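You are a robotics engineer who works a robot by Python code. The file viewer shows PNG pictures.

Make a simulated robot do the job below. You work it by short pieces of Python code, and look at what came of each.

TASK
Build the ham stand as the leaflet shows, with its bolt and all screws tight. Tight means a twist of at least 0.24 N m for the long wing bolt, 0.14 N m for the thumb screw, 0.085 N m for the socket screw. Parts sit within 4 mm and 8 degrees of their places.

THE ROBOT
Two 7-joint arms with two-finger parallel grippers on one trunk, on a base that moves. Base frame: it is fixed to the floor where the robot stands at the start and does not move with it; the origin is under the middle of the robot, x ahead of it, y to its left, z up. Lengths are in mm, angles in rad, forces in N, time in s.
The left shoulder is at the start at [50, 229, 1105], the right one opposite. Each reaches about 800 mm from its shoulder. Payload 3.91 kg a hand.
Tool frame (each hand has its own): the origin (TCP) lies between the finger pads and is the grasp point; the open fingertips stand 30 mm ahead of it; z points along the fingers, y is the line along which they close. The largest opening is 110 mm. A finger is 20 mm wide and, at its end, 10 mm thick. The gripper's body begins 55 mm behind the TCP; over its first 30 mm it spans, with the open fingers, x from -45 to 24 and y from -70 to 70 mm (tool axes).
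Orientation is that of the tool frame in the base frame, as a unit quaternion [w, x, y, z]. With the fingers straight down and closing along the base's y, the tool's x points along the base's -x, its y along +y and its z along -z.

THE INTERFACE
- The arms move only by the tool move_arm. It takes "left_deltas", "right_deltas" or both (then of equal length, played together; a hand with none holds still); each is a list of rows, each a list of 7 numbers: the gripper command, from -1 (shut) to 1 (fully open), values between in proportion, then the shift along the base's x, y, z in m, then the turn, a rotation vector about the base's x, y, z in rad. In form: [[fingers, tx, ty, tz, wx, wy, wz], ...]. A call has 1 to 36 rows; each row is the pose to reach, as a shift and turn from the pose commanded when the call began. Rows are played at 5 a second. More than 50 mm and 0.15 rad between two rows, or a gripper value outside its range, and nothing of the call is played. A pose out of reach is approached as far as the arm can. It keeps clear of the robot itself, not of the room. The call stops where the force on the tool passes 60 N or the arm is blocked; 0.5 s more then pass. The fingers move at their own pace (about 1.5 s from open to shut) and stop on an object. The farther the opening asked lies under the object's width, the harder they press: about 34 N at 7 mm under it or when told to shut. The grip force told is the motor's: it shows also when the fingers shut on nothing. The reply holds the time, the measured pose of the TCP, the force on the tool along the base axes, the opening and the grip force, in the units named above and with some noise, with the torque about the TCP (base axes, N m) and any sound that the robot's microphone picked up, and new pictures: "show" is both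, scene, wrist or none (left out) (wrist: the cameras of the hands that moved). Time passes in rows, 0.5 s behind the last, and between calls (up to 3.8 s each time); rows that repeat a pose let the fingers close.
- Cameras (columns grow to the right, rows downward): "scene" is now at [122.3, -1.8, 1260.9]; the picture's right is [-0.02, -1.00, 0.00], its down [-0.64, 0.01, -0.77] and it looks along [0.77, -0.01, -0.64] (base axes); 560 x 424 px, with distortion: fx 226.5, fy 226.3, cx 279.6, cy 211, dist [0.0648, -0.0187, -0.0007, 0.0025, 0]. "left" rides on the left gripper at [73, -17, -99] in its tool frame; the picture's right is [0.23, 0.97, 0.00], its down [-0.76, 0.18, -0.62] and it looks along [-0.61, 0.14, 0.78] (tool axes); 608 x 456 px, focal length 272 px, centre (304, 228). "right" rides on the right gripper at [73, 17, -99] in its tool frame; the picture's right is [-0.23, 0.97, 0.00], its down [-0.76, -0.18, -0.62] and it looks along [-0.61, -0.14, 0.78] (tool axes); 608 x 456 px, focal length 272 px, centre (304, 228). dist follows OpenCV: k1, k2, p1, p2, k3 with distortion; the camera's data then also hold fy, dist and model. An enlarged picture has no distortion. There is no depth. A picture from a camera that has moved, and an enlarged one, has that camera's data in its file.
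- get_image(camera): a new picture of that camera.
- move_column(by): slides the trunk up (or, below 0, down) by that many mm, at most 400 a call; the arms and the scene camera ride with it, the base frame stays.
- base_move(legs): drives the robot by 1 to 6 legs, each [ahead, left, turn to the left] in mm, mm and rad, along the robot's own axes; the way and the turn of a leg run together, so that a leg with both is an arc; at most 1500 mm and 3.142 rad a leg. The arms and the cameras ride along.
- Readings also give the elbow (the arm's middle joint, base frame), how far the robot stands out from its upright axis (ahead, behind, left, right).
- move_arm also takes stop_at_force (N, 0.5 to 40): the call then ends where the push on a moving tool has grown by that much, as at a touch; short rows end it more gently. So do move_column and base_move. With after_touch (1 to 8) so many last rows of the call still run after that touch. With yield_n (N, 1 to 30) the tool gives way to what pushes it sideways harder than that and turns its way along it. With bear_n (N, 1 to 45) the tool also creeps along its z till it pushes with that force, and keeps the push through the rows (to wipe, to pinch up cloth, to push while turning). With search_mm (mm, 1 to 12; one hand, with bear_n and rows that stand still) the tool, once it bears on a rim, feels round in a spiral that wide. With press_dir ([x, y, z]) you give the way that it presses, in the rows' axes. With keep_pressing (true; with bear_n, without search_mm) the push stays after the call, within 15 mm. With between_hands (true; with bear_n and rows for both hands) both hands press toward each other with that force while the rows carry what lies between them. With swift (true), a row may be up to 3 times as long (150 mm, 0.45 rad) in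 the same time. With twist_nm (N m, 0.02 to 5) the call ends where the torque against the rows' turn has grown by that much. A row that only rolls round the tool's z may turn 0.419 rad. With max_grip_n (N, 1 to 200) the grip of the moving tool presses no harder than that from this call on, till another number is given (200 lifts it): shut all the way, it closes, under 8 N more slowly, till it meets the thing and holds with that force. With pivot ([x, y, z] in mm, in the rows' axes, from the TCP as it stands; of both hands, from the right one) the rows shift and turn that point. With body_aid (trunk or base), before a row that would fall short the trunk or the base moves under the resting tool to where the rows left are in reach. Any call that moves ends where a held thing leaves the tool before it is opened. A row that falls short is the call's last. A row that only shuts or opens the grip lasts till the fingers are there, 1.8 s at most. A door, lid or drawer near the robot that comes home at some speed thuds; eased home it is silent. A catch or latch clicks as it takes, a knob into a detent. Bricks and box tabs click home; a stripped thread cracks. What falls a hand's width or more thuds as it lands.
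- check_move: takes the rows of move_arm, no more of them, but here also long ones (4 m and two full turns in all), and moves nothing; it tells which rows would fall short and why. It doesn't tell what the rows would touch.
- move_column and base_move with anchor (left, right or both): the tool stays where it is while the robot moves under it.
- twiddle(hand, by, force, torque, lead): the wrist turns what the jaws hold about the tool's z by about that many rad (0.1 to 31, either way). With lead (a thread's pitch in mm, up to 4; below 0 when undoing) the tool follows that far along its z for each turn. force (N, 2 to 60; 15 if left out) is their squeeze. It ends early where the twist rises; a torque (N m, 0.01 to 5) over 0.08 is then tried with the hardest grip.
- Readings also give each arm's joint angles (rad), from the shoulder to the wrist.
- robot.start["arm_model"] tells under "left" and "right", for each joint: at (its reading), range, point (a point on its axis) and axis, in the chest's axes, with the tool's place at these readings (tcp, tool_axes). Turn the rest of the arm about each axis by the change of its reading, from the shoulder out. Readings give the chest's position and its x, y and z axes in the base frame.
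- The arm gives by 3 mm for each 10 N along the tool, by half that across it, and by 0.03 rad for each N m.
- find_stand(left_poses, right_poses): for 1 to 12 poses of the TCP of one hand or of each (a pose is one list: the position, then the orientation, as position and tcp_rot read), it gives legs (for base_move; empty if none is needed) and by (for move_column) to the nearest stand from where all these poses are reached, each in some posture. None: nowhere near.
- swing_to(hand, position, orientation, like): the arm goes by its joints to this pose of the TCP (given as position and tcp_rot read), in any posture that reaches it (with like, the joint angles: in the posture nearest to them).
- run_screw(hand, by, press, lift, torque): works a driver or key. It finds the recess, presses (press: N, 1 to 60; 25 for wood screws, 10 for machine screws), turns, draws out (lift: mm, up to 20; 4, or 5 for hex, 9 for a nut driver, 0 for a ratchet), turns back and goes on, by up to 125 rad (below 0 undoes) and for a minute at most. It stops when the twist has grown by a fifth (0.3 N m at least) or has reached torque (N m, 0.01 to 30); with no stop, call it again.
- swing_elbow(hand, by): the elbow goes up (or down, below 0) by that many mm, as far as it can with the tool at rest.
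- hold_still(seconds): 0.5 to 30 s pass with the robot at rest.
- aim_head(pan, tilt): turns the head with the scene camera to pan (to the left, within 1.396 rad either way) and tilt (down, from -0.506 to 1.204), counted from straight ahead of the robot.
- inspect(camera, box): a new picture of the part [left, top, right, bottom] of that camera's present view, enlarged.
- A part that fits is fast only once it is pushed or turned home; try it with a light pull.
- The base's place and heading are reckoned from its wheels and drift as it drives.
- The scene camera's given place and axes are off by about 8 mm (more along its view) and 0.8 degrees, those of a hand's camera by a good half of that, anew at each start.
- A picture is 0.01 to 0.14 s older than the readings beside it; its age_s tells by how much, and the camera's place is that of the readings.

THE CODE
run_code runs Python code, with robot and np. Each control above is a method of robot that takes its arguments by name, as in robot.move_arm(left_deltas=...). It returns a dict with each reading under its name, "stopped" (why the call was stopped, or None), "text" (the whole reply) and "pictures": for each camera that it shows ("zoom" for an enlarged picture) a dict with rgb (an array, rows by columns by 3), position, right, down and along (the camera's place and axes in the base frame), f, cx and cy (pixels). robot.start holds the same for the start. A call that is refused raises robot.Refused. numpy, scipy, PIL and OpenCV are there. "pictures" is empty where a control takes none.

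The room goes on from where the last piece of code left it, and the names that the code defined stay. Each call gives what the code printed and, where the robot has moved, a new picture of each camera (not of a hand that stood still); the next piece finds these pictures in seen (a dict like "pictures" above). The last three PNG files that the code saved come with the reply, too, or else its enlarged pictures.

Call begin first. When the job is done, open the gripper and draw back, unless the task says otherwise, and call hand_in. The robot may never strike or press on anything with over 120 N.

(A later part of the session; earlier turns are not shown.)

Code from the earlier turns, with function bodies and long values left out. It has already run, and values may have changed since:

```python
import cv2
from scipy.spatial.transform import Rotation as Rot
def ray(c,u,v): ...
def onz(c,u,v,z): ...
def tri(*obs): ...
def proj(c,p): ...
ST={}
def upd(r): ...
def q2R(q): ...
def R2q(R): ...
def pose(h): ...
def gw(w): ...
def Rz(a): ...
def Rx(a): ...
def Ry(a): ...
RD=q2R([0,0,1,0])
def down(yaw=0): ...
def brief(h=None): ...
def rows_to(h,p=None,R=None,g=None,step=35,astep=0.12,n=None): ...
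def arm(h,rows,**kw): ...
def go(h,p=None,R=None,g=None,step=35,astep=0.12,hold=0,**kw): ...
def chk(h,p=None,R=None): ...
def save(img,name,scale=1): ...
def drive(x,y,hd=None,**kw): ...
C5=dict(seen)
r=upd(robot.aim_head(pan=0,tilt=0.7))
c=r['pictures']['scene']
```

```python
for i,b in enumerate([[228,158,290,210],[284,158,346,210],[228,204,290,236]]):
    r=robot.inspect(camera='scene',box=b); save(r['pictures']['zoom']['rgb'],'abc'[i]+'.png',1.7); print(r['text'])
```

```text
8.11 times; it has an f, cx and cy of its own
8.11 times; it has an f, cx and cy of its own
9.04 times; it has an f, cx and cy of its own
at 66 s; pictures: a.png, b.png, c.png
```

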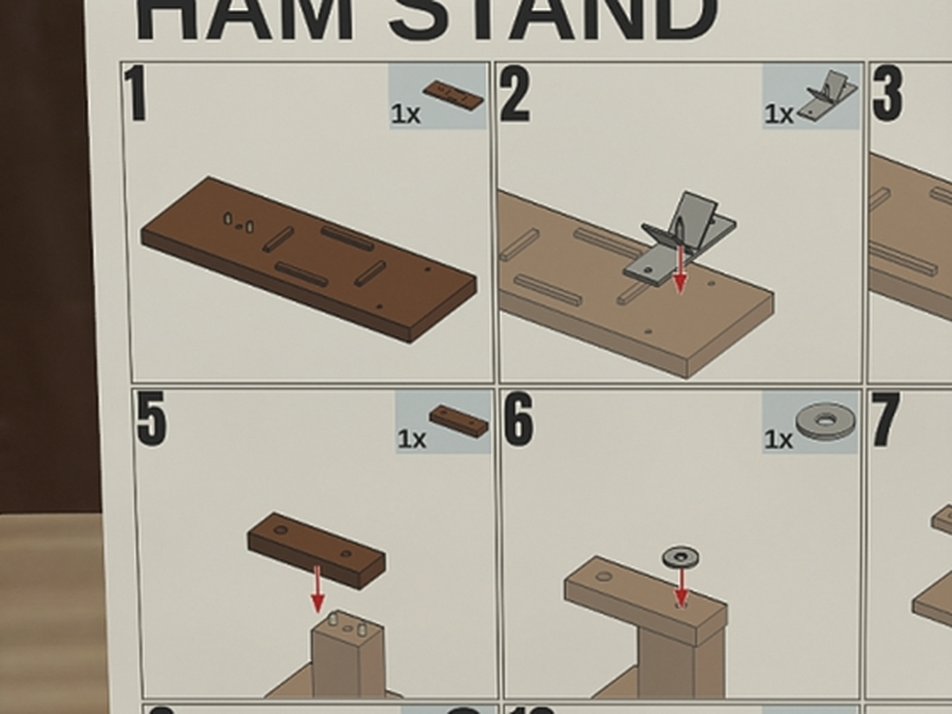

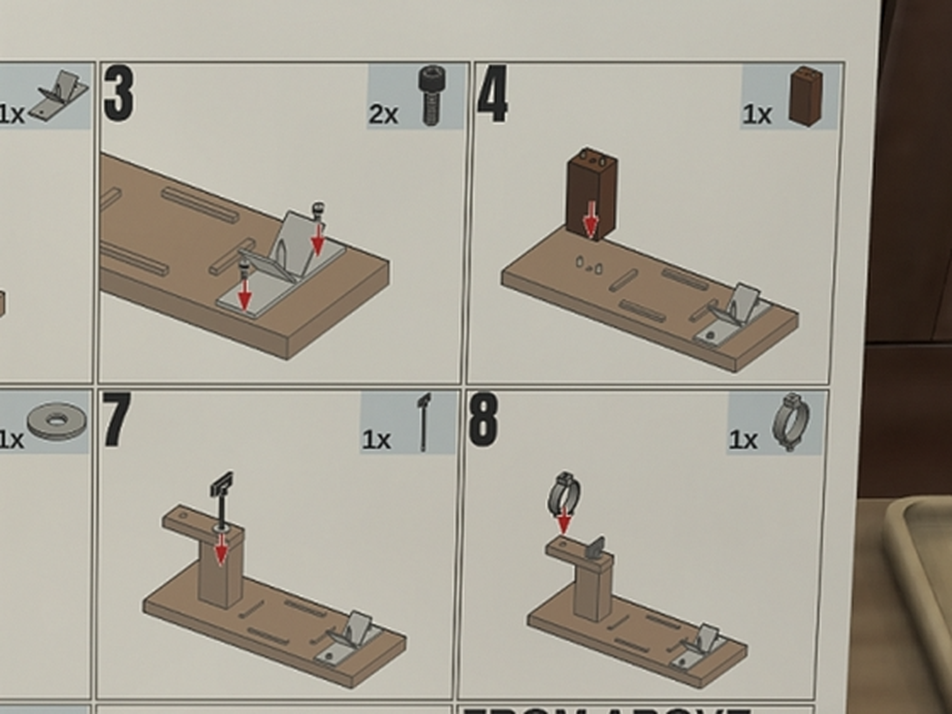

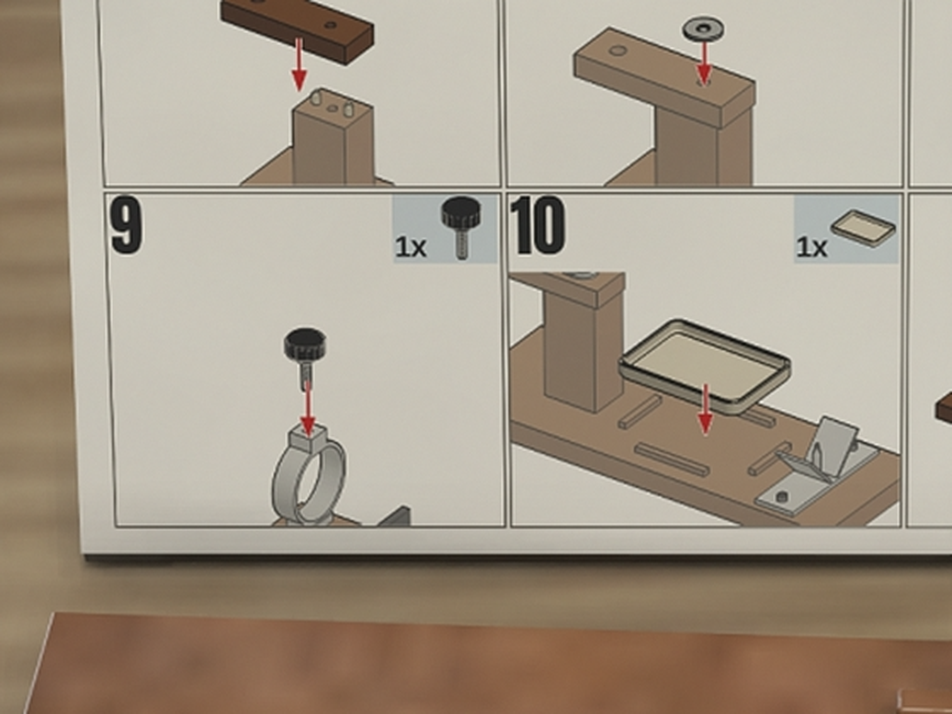

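```python
for i,b in enumerate([[284,204,346,236],[218,232,290,286],[290,232,362,286]]):
    r=robot.inspect(camera='scene',box=b); save(r['pictures']['zoom']['rgb'],'abc'[i]+'.png',1.7); print(r['text'])
```

```text
9.10 times; it has an f, cx and cy of its own
7.80 times; it has an f, cx and cy of its own
7.82 times; it has an f, cx and cy of its own
at 66 s; pictures: a.png, b.png, c.png
```

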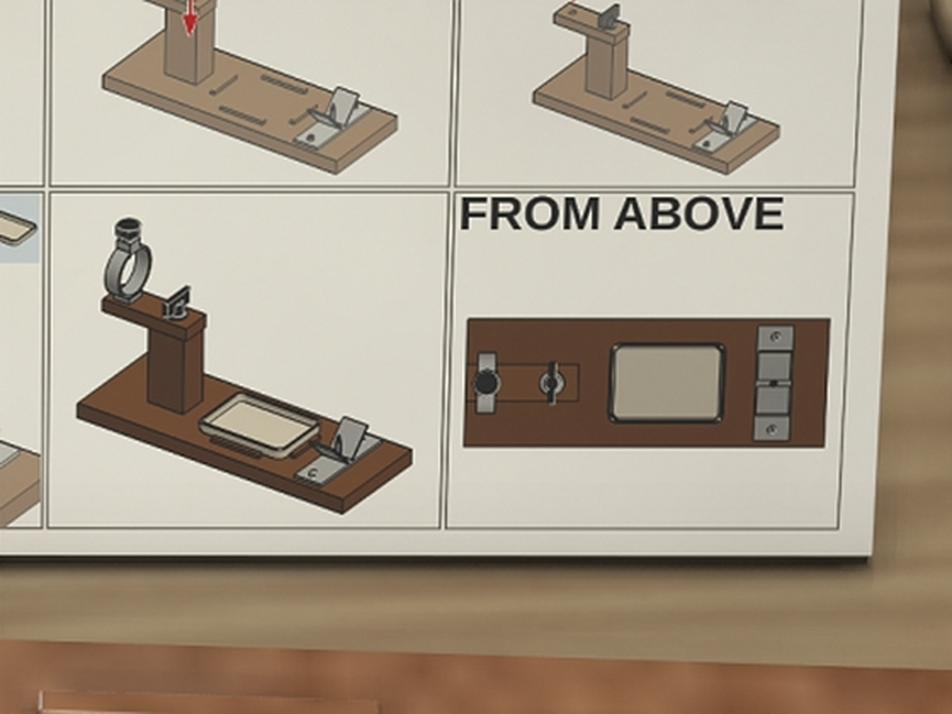

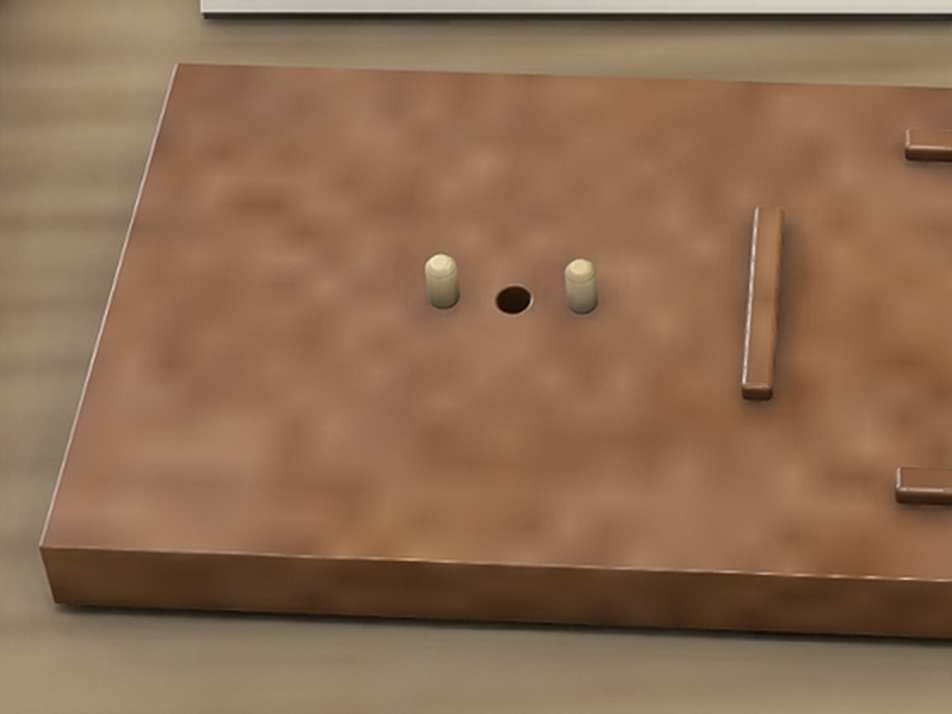

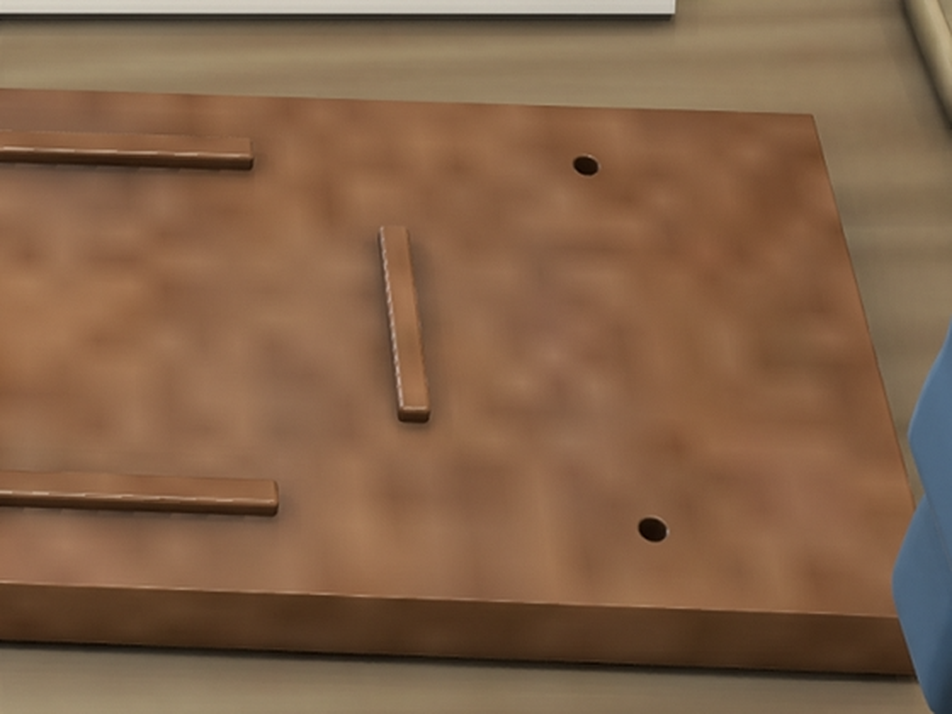

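```python
def H(): return ST['robot x, y, heading'][2]
def rf(f,l,z):
    X,Y,h=ST['robot x, y, heading']; return np.array([X+f*np.cos(h)-l*np.sin(h),Y+f*np.sin(h)+l*np.cos(h),z])
def torf(p):
    X,Y,h=ST['robot x, y, heading']; d=np.array(p,float)-[X,Y,0]; return np.array([d[0]*np.cos(h)+d[1]*np.sin(h),-d[0]*np.sin(h)+d[1]*np.cos(h),d[2]])
def RH(): return Rot.from_euler('z',H())
r=go('left',rf(380,300,1050),RH()*Ry(15)*RD)
c=r['pictures'].get('left') or robot.get_image(camera='left')['pictures']['left']
print(torf(c['position']))
```

```text
[ 333.966  284.124 1163.6  ]
at 67 s; pictures: scene, left
```

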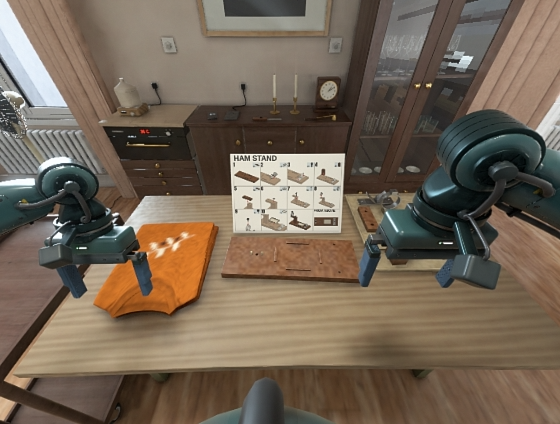

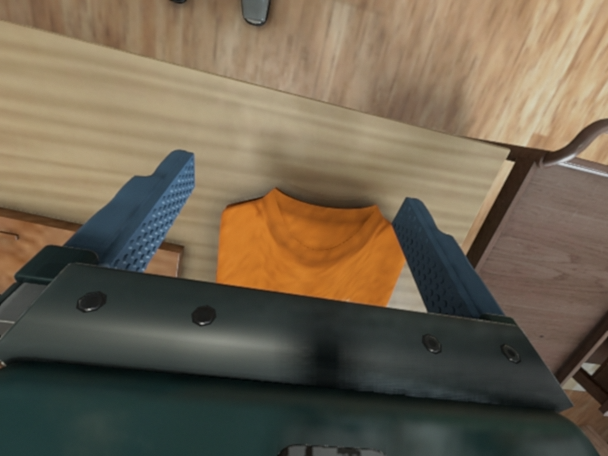

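```python
chk('left',rf(300,380,1000),RH()*Rz(-120)*Ry(-15)*RD)
chk('left',rf(300,380,1000),RH()*Rz(-100)*RD)
chk('left',rf(300,380,1000),RH()*Ry(60)*RD)
```

```text
left hand would fall short: row 3, 4, 5, 6, 7, 8 (row 3: joint 7 at its end (1 is at the shoulder); short by 9.0 mm and 0.157 rad; another posture of the arm reaches the last pose; with body_aid the robot looks for a place from which the rows are in reach)
left hand would fall short: row 4, 5, 6, 7, 8 (row 4: joint 7 at its end (1 is at the shoulder); short by 14.0 mm and 0.209 rad; another posture of the arm reaches the last pose; with body_aid the robot looks for a place from which the rows are in reach)
every row is in reach
at 67 s; pictures: scene
```

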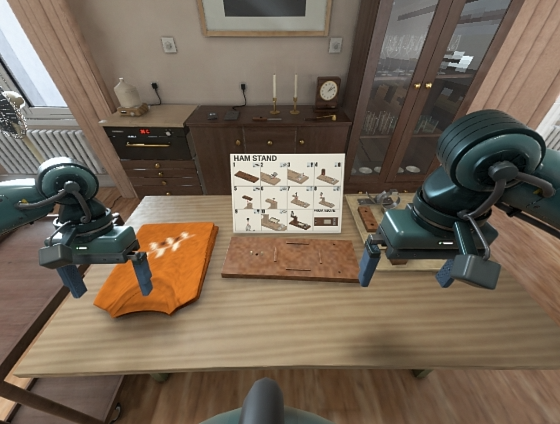

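```python
r=go('left',rf(300,380,1000),RH()*Ry(60)*RD)
c=robot.get_image(camera='left')['pictures']['left']; CA=c
print(torf(c['position'])); save(c['rgb'],'a.png',1.5)
r=go('left',rf(330,480,950),RH()*Rz(20)*Ry(60)*RD)
c=robot.get_image(camera='left')['pictures']['left']; CB=c
print(torf(c['position'])); save(c['rgb'],'b.png',1.5)
```

```text
[ 348.885  364.115 1115.3  ]
[ 383.476  484.017 1063.   ]
at 71 s; pictures: scene, left, a.png, b.png
```

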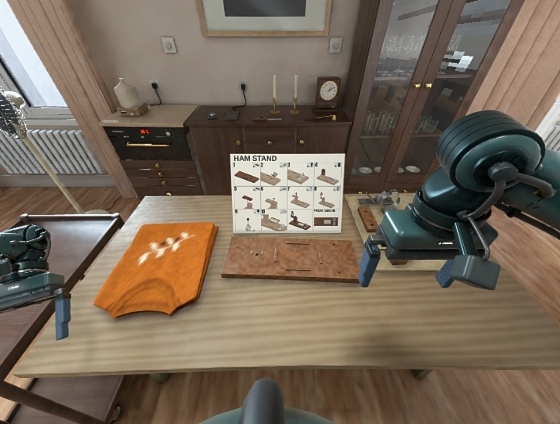

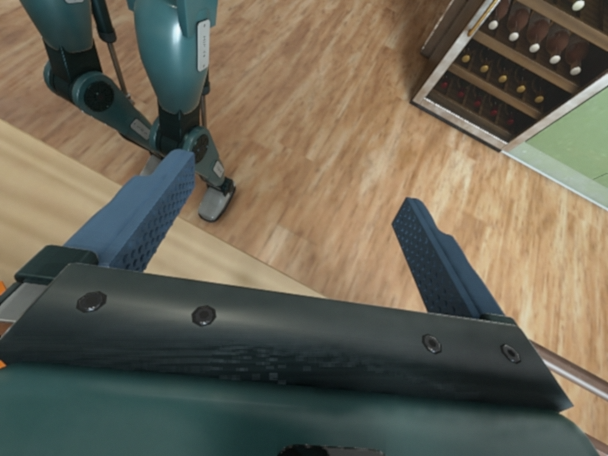

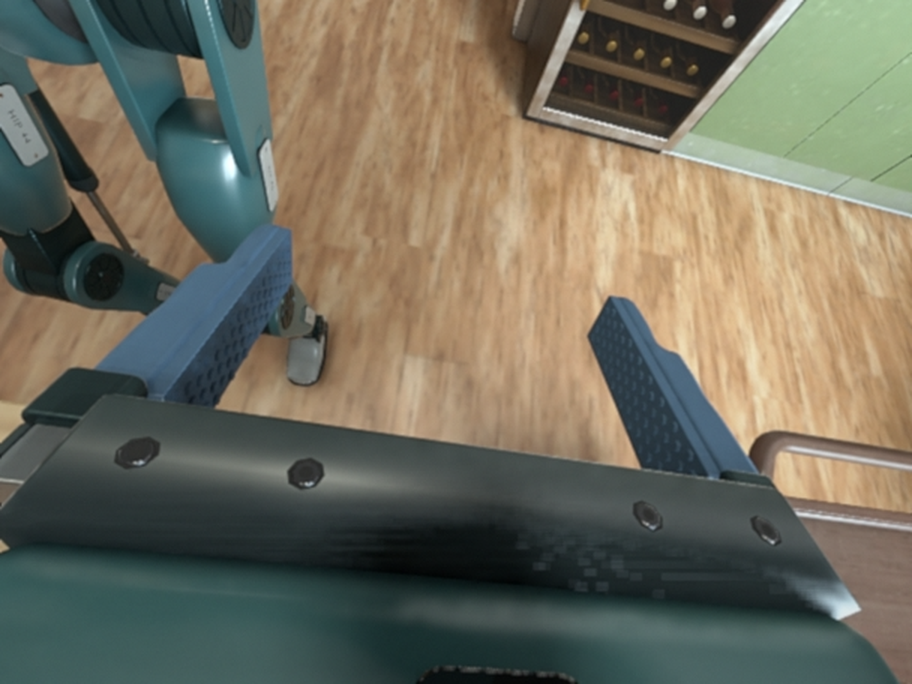

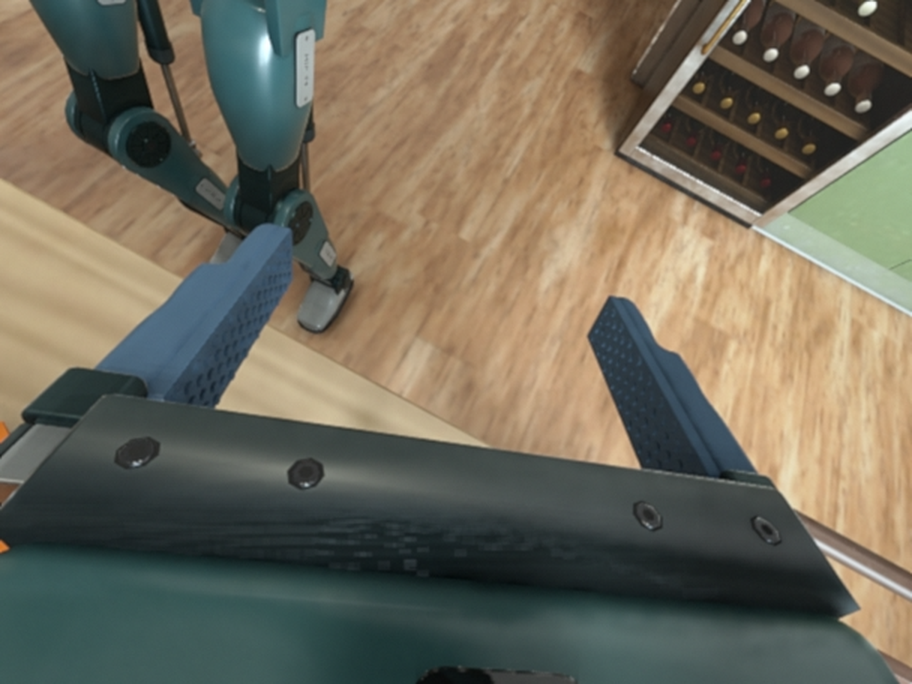

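```python
print(torf(tri((CA,267/1.5,175/1.5),(CB,305/1.5,68/1.5))[0]))
print(torf(tri((CA,103/1.5,277/1.5),(CB,147/1.5,143/1.5))[0]))
r=go('left',rf(300,400,1050),RH()*RD)
chk('left',rf(0,560,1000),RH()*Rz(60)*RD); chk('right',rf(0,-560,1000),RH()*Rz(-60)*RD)
```

```text
[ 16.624 176.951 700.936]
[ 97.782 -82.791 493.654]
every row is in reach
right hand would fall short: row 2, 3, 4, 5, 6, 7, 8 (row 2: joint 4 at its end (1 is at the shoulder); short by 32.0 mm and 0.07 rad; another posture of the arm reaches the last pose; with body_aid the robot looks for a place from which the rows are in reach)
at 73 s; pictures: scene, left
```

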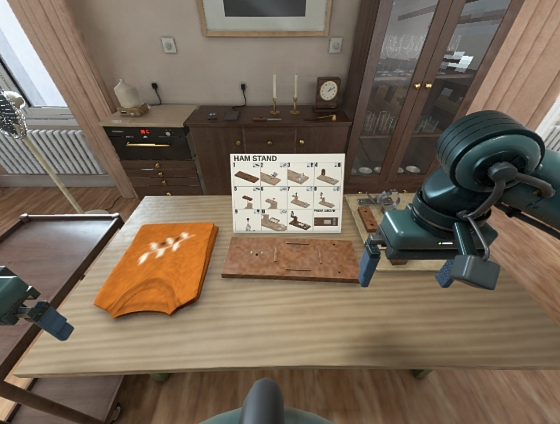

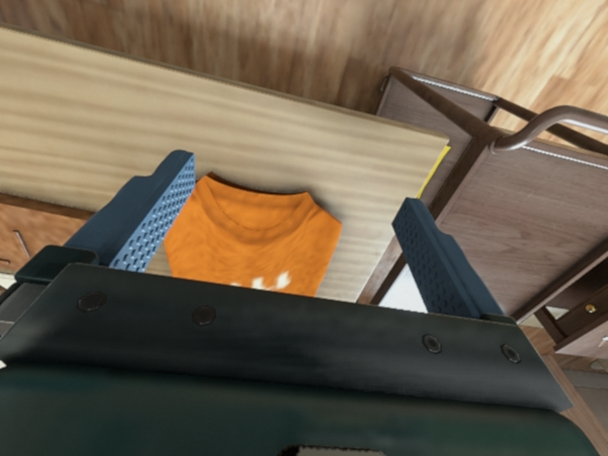

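```python
c=seen['scene']
for uv in [(15,376),(250,372),(555,366),(222,274),(358,281)]: print(uv,torf(onz(c,*uv,800)))
c=seen['left']
for uv in [(0,27),(200,74),(449,139)]: print(uv,torf(onz(c,*uv,800)))
print(torf(tri((seen['scene'],15,376),(seen['left'],449,139))[0]))
print(ST['text'])
```

```text
(15, 376) [293.835 583.406 800.   ]
(250, 372) [292.19   66.383 800.   ]
(555, 366) [ 310.401 -617.989  800.   ]
(222, 274) [547.992 179.527 800.   ]
(358, 281) [ 522.421 -240.986  800.   ]
(0, 27) [312.003  81.336 800.   ]
(200, 74) [308.519 281.868 800.   ]
(449, 139) [310.712 598.912 800.   ]
[313.954 627.004 754.556]
t: 73.1
left_position: [1322.6, -763.1, 1049.9]
left_tcp_rot: [0.003, 0.997, 0.073, 0.0]
left_ft_force: [0.2, -0.1, 0.6]
left_wrist_torque: [0.0, -0.01, -0.02]
left_opening: 109.8
left_gripper_force: 0.1
left_joint angles: [1.733, 1.705, -1.796, 2.253, -1.632, 1.536, -2.583]
left_elbow: [1606.1, -860.7, 1253.2]
right_position: [1203.9, -173.0, 1130.3]
right_tcp_rot: [0.0, 0.998, 0.07, 0.001]
right_ft_force: [-0.9, 0.0, 0.1]
right_wrist_torque: [-0.01, -0.02, -0.02]
right_opening: 110.2
right_gripper_force: 0.0
right_joint angles: [1.213, 0.901, -0.927, 2.288, -1.503, 1.984, -1.812]
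right_elbow: [1249.0, 94.5, 1201.1]
left joints allow a turn about the tool's z of: [0.349, -5.585]
trunk travel left (down, up): [-480.0, 23.0]
robot x, y, heading: [1563.4, -326.1, -2.999]
stands out: [376.0, 295.0, 601.0, 531.0]
chest position: [1559.2, -326.8, 1260.4]
chest axes: [[-0.9904, -0.1385, -0.0001], [0.1385, -0.9904, 0.0001], [-0.0001, 0.0001, 1.0]]
head pan, tilt: [-0.002, 0.7]
at 73 s; pictures: none, as the robot has not moved
```

```python
r=go('left',rf(330,250,1080),RH()*RD)
r=upd(robot.base_move(legs=[[110,-40,0]])); print(r['stopped'],ST['robot x, y, heading'])
r=upd(robot.move_column(by=-60)); print(r['stopped'],ST['chest position'])
r=go('left',rf(440,130,1000),RH()*RD); brief()
r=upd(robot.aim_head(pan=0,tilt=0.85))
```

```text
None [1443.9, -303.4, -2.999]
None [1444.1, -300.6, 1199.0]
left p [1025.3 -494.4  998.3] z [ 0.002  0.006 -1.   ] y [ 0.138 -0.99  -0.006] open 109.8 gf 0.0 F [1.1, -0.4, -0.5] T [0.0, 0.01, 0.0]
right p [1086.9 -149.1 1070.7] z [ 0.002  0.    -1.   ] y [ 0.14 -0.99  0.  ] open 110.2 gf 0.1 F [0.2, -0.2, -0.3] T [0.01, 0.0, 0.05]
at 80 s; pictures: scene, right, left
```

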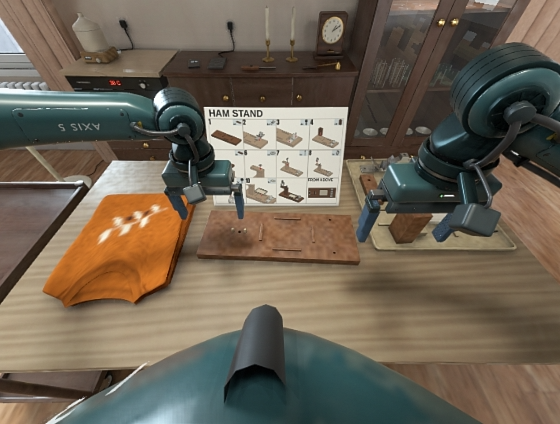

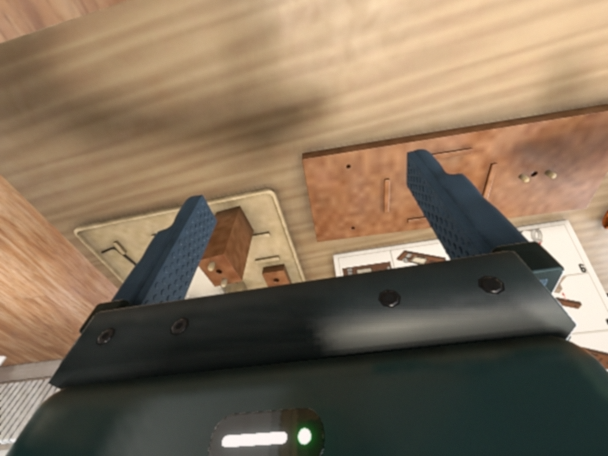

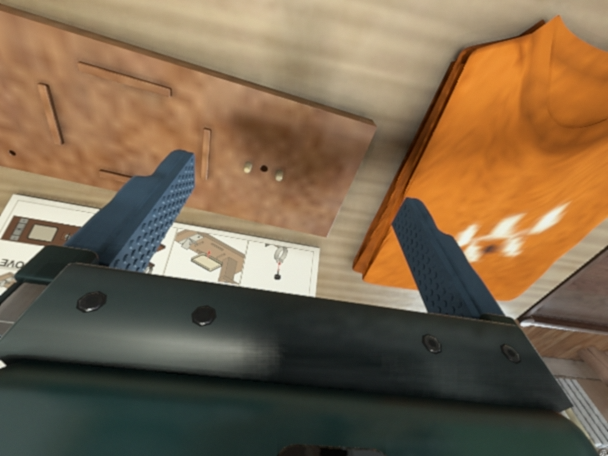

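```python
L,R_,Sc=seen['left'],seen['right'],seen['scene']
PB,e=tri((L,264,168),(R_,535,174),(Sc,239,230)); print(PB,torf(PB),e)
P1,e=tri((R_,348,166),(Sc,333,253)); print(P1,torf(P1),e)
P2,e=tri((L,13,153),(R_,353,228),(Sc,330,219)); print(P2,torf(P2),e)
CAL={k:np.zeros(6) for k in('left','right','scene')}
def fix(c,name,cal=None):
    k=CAL[name] if cal is None else cal
    M=np.array([c['right'],c['down'],c['along']],float).T
    U,_,Vt=np.linalg.svd(M); M=U@Vt
    M2=M@Rot.from_rotvec(k[3:]).as_matrix()
    d=dict(c); d['position']=np.array(c['position'],float)+M@k[:3]; d['right'],d['down'],d['along']=M2.T; d['raw']=c; d['name']=name
    return d
def cam(name): return fix(robot.get_image(camera=name)['pictures'][name],name)
def zoom(name,P,w=100,c=None):
    if c is None: c=cam(name)
    u,v=proj(c,P) if len(P)==3 else P
    Hh,W=c['rgb'].shape[:2]; h=w*0.75
    u=np.clip(u,w/2,W-w/2); v=np.clip(v,h/2,Hh-h/2)
    r=robot.inspect(camera=name,box=[int(round(u-w/2)),int(round(v-h/2)),int(round(u+w/2)),int(round(v+h/2))])
    return fix(r['pictures']['zoom'],name)
def darkblob(z,uv,rad,frac=0.5,maxd=None):
    g=cv2.GaussianBlur(z['rgb'].astype(np.float32).mean(2),(0,0),1.0)
    yy,xx=np.mgrid[:g.shape[0],:g.shape[1]]
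    if maxd is None: maxd=4*rad
    m=np.hypot(xx-uv[0],yy-uv[1])<maxd
    if not m.any(): return None
    gs=cv2.GaussianBlur(g,(0,0),max(1,rad/2)); k=np.argmin(np.where(m,gs,1e9)); y0,x0=np.unravel_index(k,g.shape)
    d=np.hypot(xx-x0,yy-y0); lo=np.median(g[d<rad*0.5]); hi=np.median(g[(d>1.5*rad)&(d<2*rad)])
    b=((g<lo+frac*(hi-lo))&(d<2*rad)).astype(np.uint8)
    n,lab=cv2.connectedComponents(b)
    if lab[y0,x0]==0: return None
    cs,_=cv2.findContours((lab==lab[y0,x0]).astype(np.uint8),cv2.RETR_EXTERNAL,cv2.CHAIN_APPROX_NONE)
    if len(cs[0])<8: return None
    e=cv2.fitEllipse(cs[0]); return e
def show(zs,name='a.png',cols=2,scale=1):
    ims=[z['rgb'] if isinstance(z,dict) else z for z in zs]
    h=max(i.shape[0] for i in ims); w=max(i.shape[1] for i in ims)
    rows=-(-len(ims)//cols); out=np.zeros((rows*h,cols*w,3),np.uint8)
    for k,i in enumerate(ims): out[k//cols*h:k//cols*h+i.shape[0],k%cols*w:k%cols*w+i.shape[1]]=i
    save(out,name,scale)
def hole(name,P,rmm,c=None,w=100,maxd=None):
    z=zoom(name,P,w,c); rad=rmm*z['f']/((P-z['position'])@z['along'])
    e=darkblob(z,proj(z,P),rad,maxd=None if maxd is None else maxd*rad/rmm)
    im=z['rgb'].copy()
    if e: cv2.ellipse(im,e,(0,255,0),1)
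    return z,e,im
out=[]
for n,P,rm in [('left',PB,4),('right',P1,2.5),('right',P2,2.5),('scene',P1,2.5)]:
    z,e,im=hole(n,P,rm,maxd=15); out.append(im); print(e,z['f'],z['cx'],z['cy'],z['rgb'].shape, np.array(e[1])*((P-z['position'])@z['along'])/z['f'])
show(out)
```

```text
[ 947.068 -483.133  803.311] [517.034 107.346 803.311] [5.439 3.546 8.238]
[ 959.304 -209.757  754.783] [ 466.074 -161.516  754.783] [1.549 1.549]
[ 870.489 -217.911  808.297] [ 555.146 -166.066  808.297] [4.473 5.095 8.786]
((273.8092041015625, 227.92935180664062), (40.30281066894531, 45.617313385009766), 110.43328094482422) 1650.5 516.8 589.8 (456, 608, 3) [7.826 8.858]
((306.21453857421875, 233.87847900390625), (23.714303970336914, 27.808828353881836), 65.17863464355469) 1650.5 36.5 608.0 (456, 608, 3) [6.434 7.545]
((285.2960510253906, 236.9733123779297), (16.446195602416992, 22.537452697753906), 81.20259857177734) 1650.5 -12.2 237.1 (456, 608, 3) [4.59 6.29]
((289.90386962890625, 210.99282836914062), (10.355650901794434, 12.837872505187988), 107.6607437133789) 1276.5 -16.2 -22.5 (420, 560, 3) [5.462 6.771]
at 80 s; pictures: a.png
```

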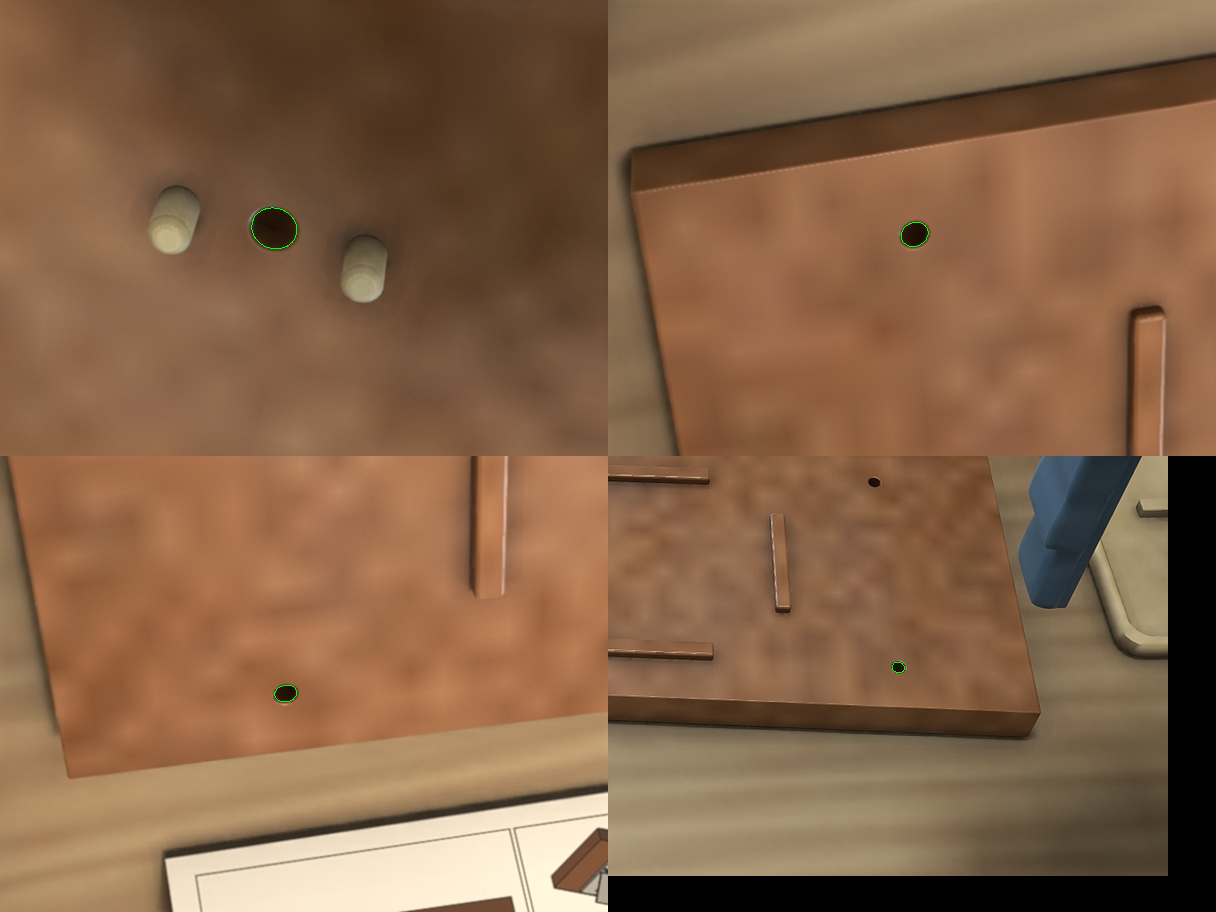

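```python
P1[2]=805; P1=onz(fix(R_,'right'),348,166,805); PB[2]=805; P2[2]=805
PTS={'B':(PB,4.3),'1':(P1,3.0),'2':(P2,3.0)}
OBS=[]
def visible(name,u,v):
    if not(15<u<593 and 15<v<300): return False
    if name=='left':
        polys=[[(170,140),(205,145),(200,205),(150,290),(0,330),(0,260)],[(385,205),(420,185),(520,310),(608,420),(420,330)],[(0,300),(60,250),(520,305),(608,456),(0,456)]]
    else:
        polys=[[(608-x,y) for x,y in p] for p in [[(170,140),(205,145),(200,205),(150,280),(0,330),(0,250)],[(385,205),(420,185),(520,300),(608,420),(420,330)],[(0,300),(60,240),(520,295),(608,456),(0,456)]]]
    return all(cv2.pointPolygonTest(np.array(p,np.int32),(float(u),float(v)),True)<-4 for p in polys)
def collect(name,ims=None):
    c=cam(name); n=0
    for k,(P,rm) in PTS.items():
        if (P-c['position'])@c['along']<30: continue
        u,v=proj(c,P)
        if name!='scene' and not visible(name,u,v): continue
        z,e,im=hole(name,P,rm,c,w=100 if name!='scene' else 80,maxd=12)
        if e is None: continue
        d=np.array(e[1])*((P-z['position'])@z['along'])/z['f']
        if not(1.3*rm<d[1]<3.0*rm): continue
        raw={a:b for a,b in z['raw'].items() if a!='rgb'}
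        OBS.append((name,k,raw,e[0],d)); n+=1
        if ims is not None:
            x,y=map(int,e[0]); ims.append(cv2.getRectSubPix(im,(120,120),(x,y)))
    return n
r=go('right',rf(330,-380,1080),RH()*RD)
ims=[]
poses=[(470,110,950,0,0,0),(480,110,890,0,0,0),(490,100,890,45,0,0),(490,90,900,90,0,0),(470,60,920,-20,0,0),(450,60,930,0,-20,0),(480,40,930,0,0,20),(480,60,930,30,0,-20),(470,-40,960,0,0,0),(490,-130,900,0,0,0),(490,-130,900,-35,0,0),(490,-100,930,40,0,0),(470,0,1000,10,10,0)]
for f,l,z,yaw,pit,rol in poses:
    p=rf(f,l,z); R=RH()*Rz(yaw)*Ry(pit)*Rx(rol)*RD
    t=robot.check_move(left_deltas=rows_to('left',p,R,n=6))['text']
    if 'every row' not in t: print('skip',f,l,z,yaw,t); continue
    r=go('left',p,R,hold=3)
    print(f,l,z,yaw,pose('left')[0]-p,collect('left',ims))
show(ims,cols=8)
```

```text
470 110 950 0 [ 0.098 -2.225  1.6  ] 1
480 110 890 0 [-1.104  0.996 -1.2  ] 1
490 100 890 45 [1.016 0.419 0.6  ] 1
490 90 900 90 [ 0.637  0.92  -1.1  ] 1
470 60 920 -20 [-0.197 -0.617  1.4  ] 1
450 60 930 0 [-0.394  0.541 -0.2  ] 1
480 40 930 0 [-0.256 -1.093 -0.1  ] 1
480 60 930 30 [0.302 1.104 0.5  ] 1
470 -40 960 0 [-0.686 -0.302 -0.5  ] 1
490 -130 900 0 [ 2.601 -0.247 -1.6  ] 3
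490 -130 900 -35 [-1.799 -1.447  0.6  ] 2
490 -100 930 40 [0.238 0.949 1.   ] 2
470 0 1000 10 [ 1.73   1.592 -1.6  ] 3
at 108 s; pictures: scene, right, left, a.png
```

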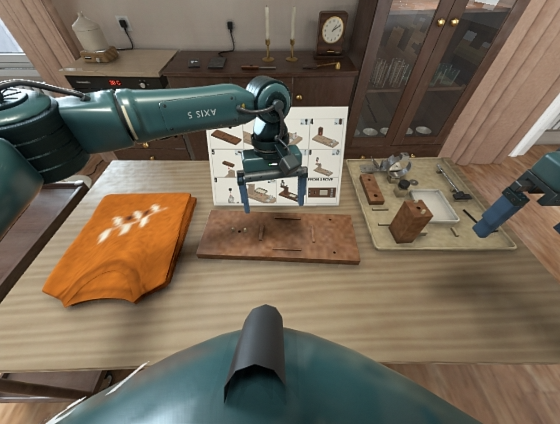

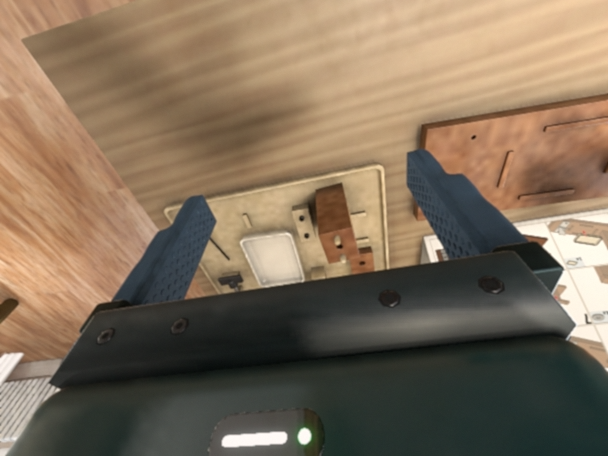

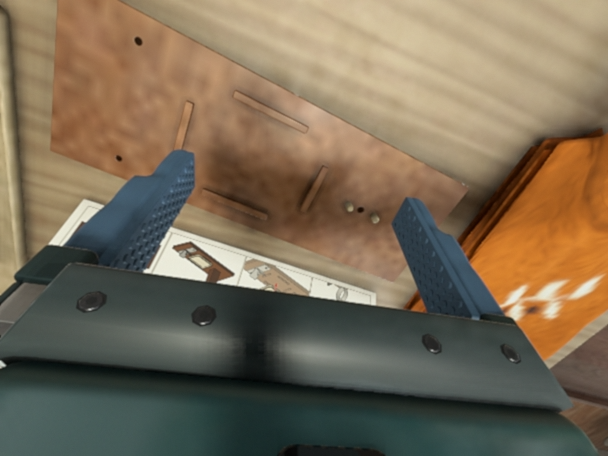

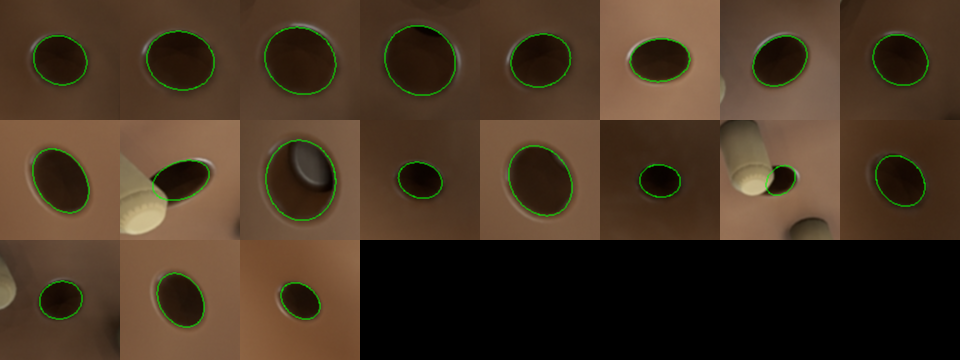

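```python
OBS=[o for i,o in enumerate(OBS) if i not in(9,14)]
n0=len(OBS)
r=go('left',rf(350,330,1050),RH()*RD)
ims=[]
r=go('right',rf(440,-170,1020),RH()*RD)
poses=[(470,-150,960,0,0,0),(490,-140,900,0,0,0),(490,-130,900,-45,0,0),(490,-120,920,-90,0,0),(470,-120,920,20,0,0),(450,-120,940,0,-20,0),(480,-110,940,0,0,20),(480,-110,940,-30,0,-20),(470,-20,990,0,0,0),(490,100,890,0,0,0),(490,100,890,35,0,0),(490,80,930,-40,0,0),(470,0,1000,-10,10,0)]
for f,l,z,yaw,pit,rol in poses:
    p=rf(f,l,z); R=RH()*Rz(yaw)*Ry(pit)*Rx(rol)*RD
    t=robot.check_move(right_deltas=rows_to('right',p,R,n=6))['text']
    if 'every row' not in t: print('skip',f,l,z,yaw,t); continue
    r=go('right',p,R,hold=3)
    print(f,l,z,yaw,pose('right')[0]-p,collect('right',ims),ST['chest position'])
r=go('right',rf(350,-330,1080),RH()*RD)
for pan,tilt in [(0,0.85),(0.5,0.6),(-0.5,1.1)]:
    upd(robot.aim_head(pan=pan,tilt=tilt)); print(collect('scene',ims))
show(ims,cols=8)
```

```text
470 -150 960 0 [-0.954 -0.086  0.   ] 2 [1442.6, -301.1, 1200.5]
490 -140 900 0 [0.422 0.555 0.9  ] 2 [1442.6, -301.1, 1200.5]
490 -130 900 -45 [ 0.501 -2.447  0.2  ] 2 [1442.6, -301.1, 1200.5]
490 -120 920 -90 [-0.12   1.752  1.   ] 2 [1442.7, -301.1, 1200.5]
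470 -120 920 20 [ 0.183 -0.29  -0.7  ] 2 [1443.5, -300.0, 1195.4]
450 -120 940 0 [-0.514 -0.733 -0.3  ] 2 [1443.5, -300.0, 1195.4]
480 -110 940 0 [-1.139 -0.571 -0.2  ] 3 [1443.4, -299.9, 1195.4]
480 -110 940 -30 [1.561 1.329 0.   ] 2 [1443.0, -301.8, 1199.2]
470 -20 990 0 [0.572 0.495 1.1  ] 2 [1443.0, -302.3, 1200.6]
490 100 890 0 [-1.184  0.619  0.9  ] 2 [1443.0, -302.1, 1200.6]
490 100 890 35 [-0.684 -1.381 -1.7  ] 1 [1442.9, -302.1, 1200.6]
490 80 930 -40 [0.358 0.522 0.8  ] 1 [1443.0, -302.1, 1200.6]
470 0 1000 -10 [ 0.53  -0.308  0.   ] 2 [1443.3, -301.4, 1202.7]
3
2
3
at 146 s; pictures: scene, right, left, a.png
```

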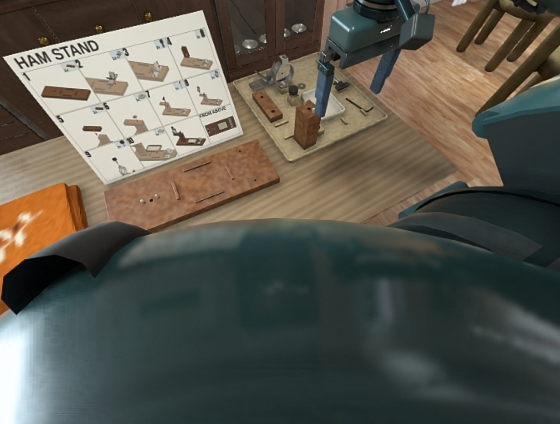

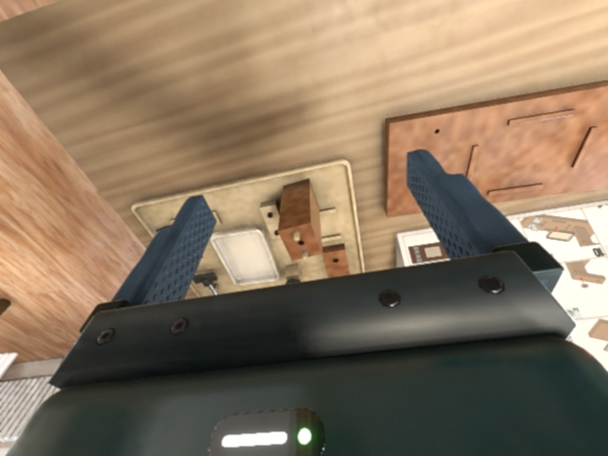

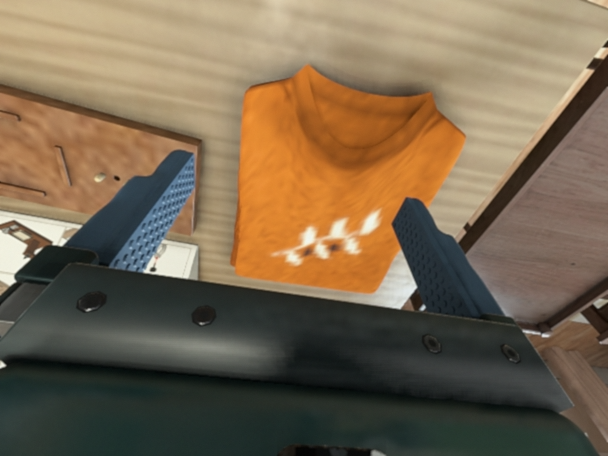

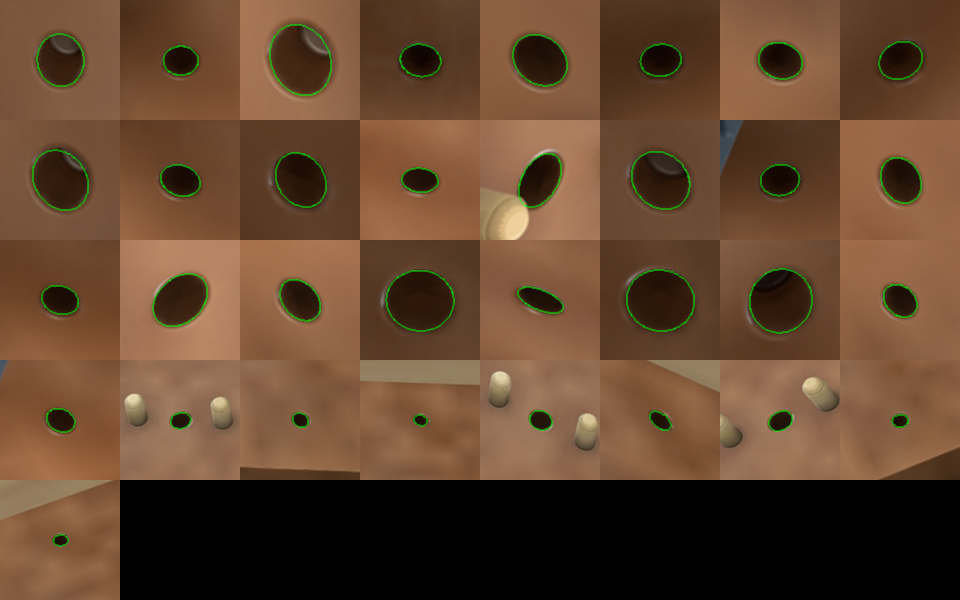

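```python
from scipy.optimize import least_squares
names=['left','right','scene']; keys=['B','1','2']
def res(x,pr=False):
    cal={n:x[6*i:6*i+6]*[1,1,1,.01,.01,.01] for i,n in enumerate(names)}
    P={k:np.r_[x[18+2*i:20+2*i],x[24]] for i,k in enumerate(keys)}
    out=[]
    for n,k,raw,uv,d in OBS:
        c=fix(raw,n,cal[n]); dep=(P[k]-c['position'])@c['along']
        e=(proj(c,P[k])-uv)*dep/c['f']; out+=list(e/0.3)
        if pr: print(n,k,e,round(dep),d)
    out+=list(x[:18]/np.array([4,4,4,.6,.6,.6]*2+[7,7,9,1,1,1]))
    return np.array(out)
x0=np.r_[np.zeros(18),PB[:2],P1[:2],P2[:2],805]
s=least_squares(res,x0,loss='soft_l1'); x=s.x; res(x,True)
sd=np.sqrt(np.diag(np.linalg.inv(s.jac.T@s.jac)))
print(x[:18].reshape(3,6)); print(sd[:18].reshape(3,6)); print(x[18:],sd[18:])
```

```text
left B [ 0.148 -0.33 ] 261 [7.719 8.691]
left B [ 0.616 -0.111] 207 [7.423 8.656]
left B [1.135 0.685] 198 [7.947 8.989]
left B [0.893 0.104] 199 [8.324 8.951]
left B [1.187 0.363] 237 [7.543 8.739]
left B [-1.043 -1.012] 246 [6.44  9.006]
left B [-0.737 -2.068] 253 [6.997 9.033]
left B [-0.118 -0.209] 249 [7.528 8.615]
left 1 [ 0.32  -0.525] 206 [6.169 8.828]
left 1 [-0.658 -0.65 ] 159 [6.819 7.912]
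left 2 [-0.467 -0.74 ] 229 [4.882 6.196]
left 1 [-0.191  1.585] 175 [6.357 7.947]
left 2 [-0.505  1.107] 244 [4.739 6.024]
left 2 [0.62  0.354] 211 [5.648 7.203]
left B [0.03  1.056] 333 [7.551 8.729]
left 1 [-0.123  0.151] 243 [6.314 8.52 ]
left 2 [-0.046  0.038] 292 [5.593 7.63 ]
right 1 [ 0.216 -0.834] 231 [6.478 7.295]
right 2 [ 0.278 -0.648] 303 [5.229 6.281]
right 1 [-0.464  0.933] 176 [6.184 7.708]
right 2 [-0.622  1.039] 246 [4.697 5.968]
right 1 [2.175 0.013] 203 [5.708 7.08 ]
right 2 [1.668 0.19 ] 246 [4.667 5.95 ]
right 1 [-0.212 -0.356] 248 [5.305 6.576]
right 2 [ 0.118 -0.485] 235 [5.06  6.211]
right 1 [0.129 0.357] 195 [6.027 7.443]
right 2 [-0.133  0.43 ] 266 [4.797 6.422]
right 1 [ 0.073 -1.498] 194 [5.41  6.754]
right 2 [ 0.284 -0.877] 292 [4.12 6.36]
right B [0.231 0.747] 283 [6.05 9.95]
right 1 [0.725 0.454] 202 [6.399 7.584]
right 2 [0.692 0.137] 271 [5.04  6.345]
right 1 [-0.627 -0.483] 240 [5.467 6.884]
right 2 [-0.451 -0.226] 282 [4.671 6.249]
right B [-0.672 -0.341] 281 [ 7.5   10.328]
right 1 [-0.473 -0.18 ] 274 [5.541 7.702]
right B [-0.524 -0.329] 207 [7.537 8.424]
right 2 [-0.247 -0.561] 271 [3.248 7.819]
right B [-0.33   0.307] 206 [7.566 8.45 ]
right B [0.098 0.503] 223 [8.183 8.536]
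right 1 [0.156 0.963] 319 [5.483 7.096]
right 2 [0.102 0.95 ] 370 [4.936 6.502]
scene B [-0.082 -0.193] 670 [6.615 8.674]
scene 1 [ 0.126 -0.045] 624 [5.25  6.414]
scene 2 [0.09  0.168] 701 [4.61  6.171]
scene B [ 0.001 -0.348] 634 [7.313 8.976]
scene 2 [-0.003  0.068] 558 [4.675 8.417]
scene B [-0.145 -0.009] 603 [6.83  9.329]
scene 1 [-0.035  0.062] 633 [4.991 6.346]
scene 2 [0.054 0.19 ] 681 [4.699 6.32 ]
[[ 1.324 -3.374  1.333 -0.586 -0.084 -0.126]
 [ 0.717  0.483 -2.848  0.167  0.158 -0.771]
 [ 7.157 -6.868 -2.793  0.126  0.566  0.502]]
[[0.608 0.901 0.685 0.333 0.187 0.18 ]
 [0.476 0.84  0.631 0.276 0.15  0.163]
 [1.229 1.38  0.537 0.212 0.177 0.062]]
[ 948.064 -478.789  983.1   -204.181  867.49  -214.185  806.48 ] [0.206 0.271 0.253 0.246 0.28  0.285 0.627]
at 146 s; pictures: none, as the robot has not moved
```

```python
for i,n in enumerate(names): CAL[n]=x[6*i:6*i+6]*[1,1,1,.01,.01,.01]
PB=np.r_[x[18:20],x[24]];P1=np.r_[x[20:22],x[24]];P2=np.r_[x[22:24],x[24]]
upd(robot.aim_head(pan=0,tilt=0.8))
for i in range(5):
    r=upd(robot.hold_still(seconds=0.5))
    z,e,im=hole('right',P1,3); print(ST['t'],ST['right_position'],ST['right_tcp_rot'],z['raw']['position'],z['raw']['along']*1000,np.array(e[0]),onz(z,*e[0],P1[2])-P1)
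print(robot.get_image(camera='right').keys())
print(repr(r['right_tcp_rot']),repr(r['right_position']))
```

```text
147.9 [1050.3, -28.2, 1078.9] [0.001, 0.998, 0.068, -0.001] [1126.1  -32.9 1178.9] [-622.3   55.9 -780.7] [304.01  226.515] [ 0.644 -0.136  0.   ]
148.4 [1050.3, -28.2, 1078.9] [0.001, 0.998, 0.068, -0.001] [1126.1  -32.9 1178.9] [-622.2   55.9 -780.7] [303.95  226.609] [ 0.653 -0.122  0.   ]
148.9 [1050.3, -28.2, 1078.9] [0.001, 0.998, 0.068, -0.001] [1126.1  -32.9 1178.9] [-622.3   55.9 -780.7] [304.033 226.516] [ 0.643 -0.141  0.   ]
149.4 [1050.3, -28.2, 1078.9] [0.001, 0.998, 0.068, -0.001] [1126.1  -32.9 1178.9] [-622.2   55.9 -780.7] [303.92  226.589] [ 0.659 -0.115  0.   ]
149.9 [1050.3, -28.2, 1078.9] [0.001, 0.998, 0.068, -0.001] [1126.1  -32.9 1178.9] [-622.3   55.9 -780.7] [303.971 226.404] [ 0.67  -0.121  0.   ]
dict_keys(['stopped', 'text', 'taken', 'pictures'])
[0.001, 0.998, 0.068, -0.001] [1050.3, -28.2, 1078.9]
at 150 s; pictures: scene, 234_zoom.png, 237_zoom.png, 240_zoom.png
```

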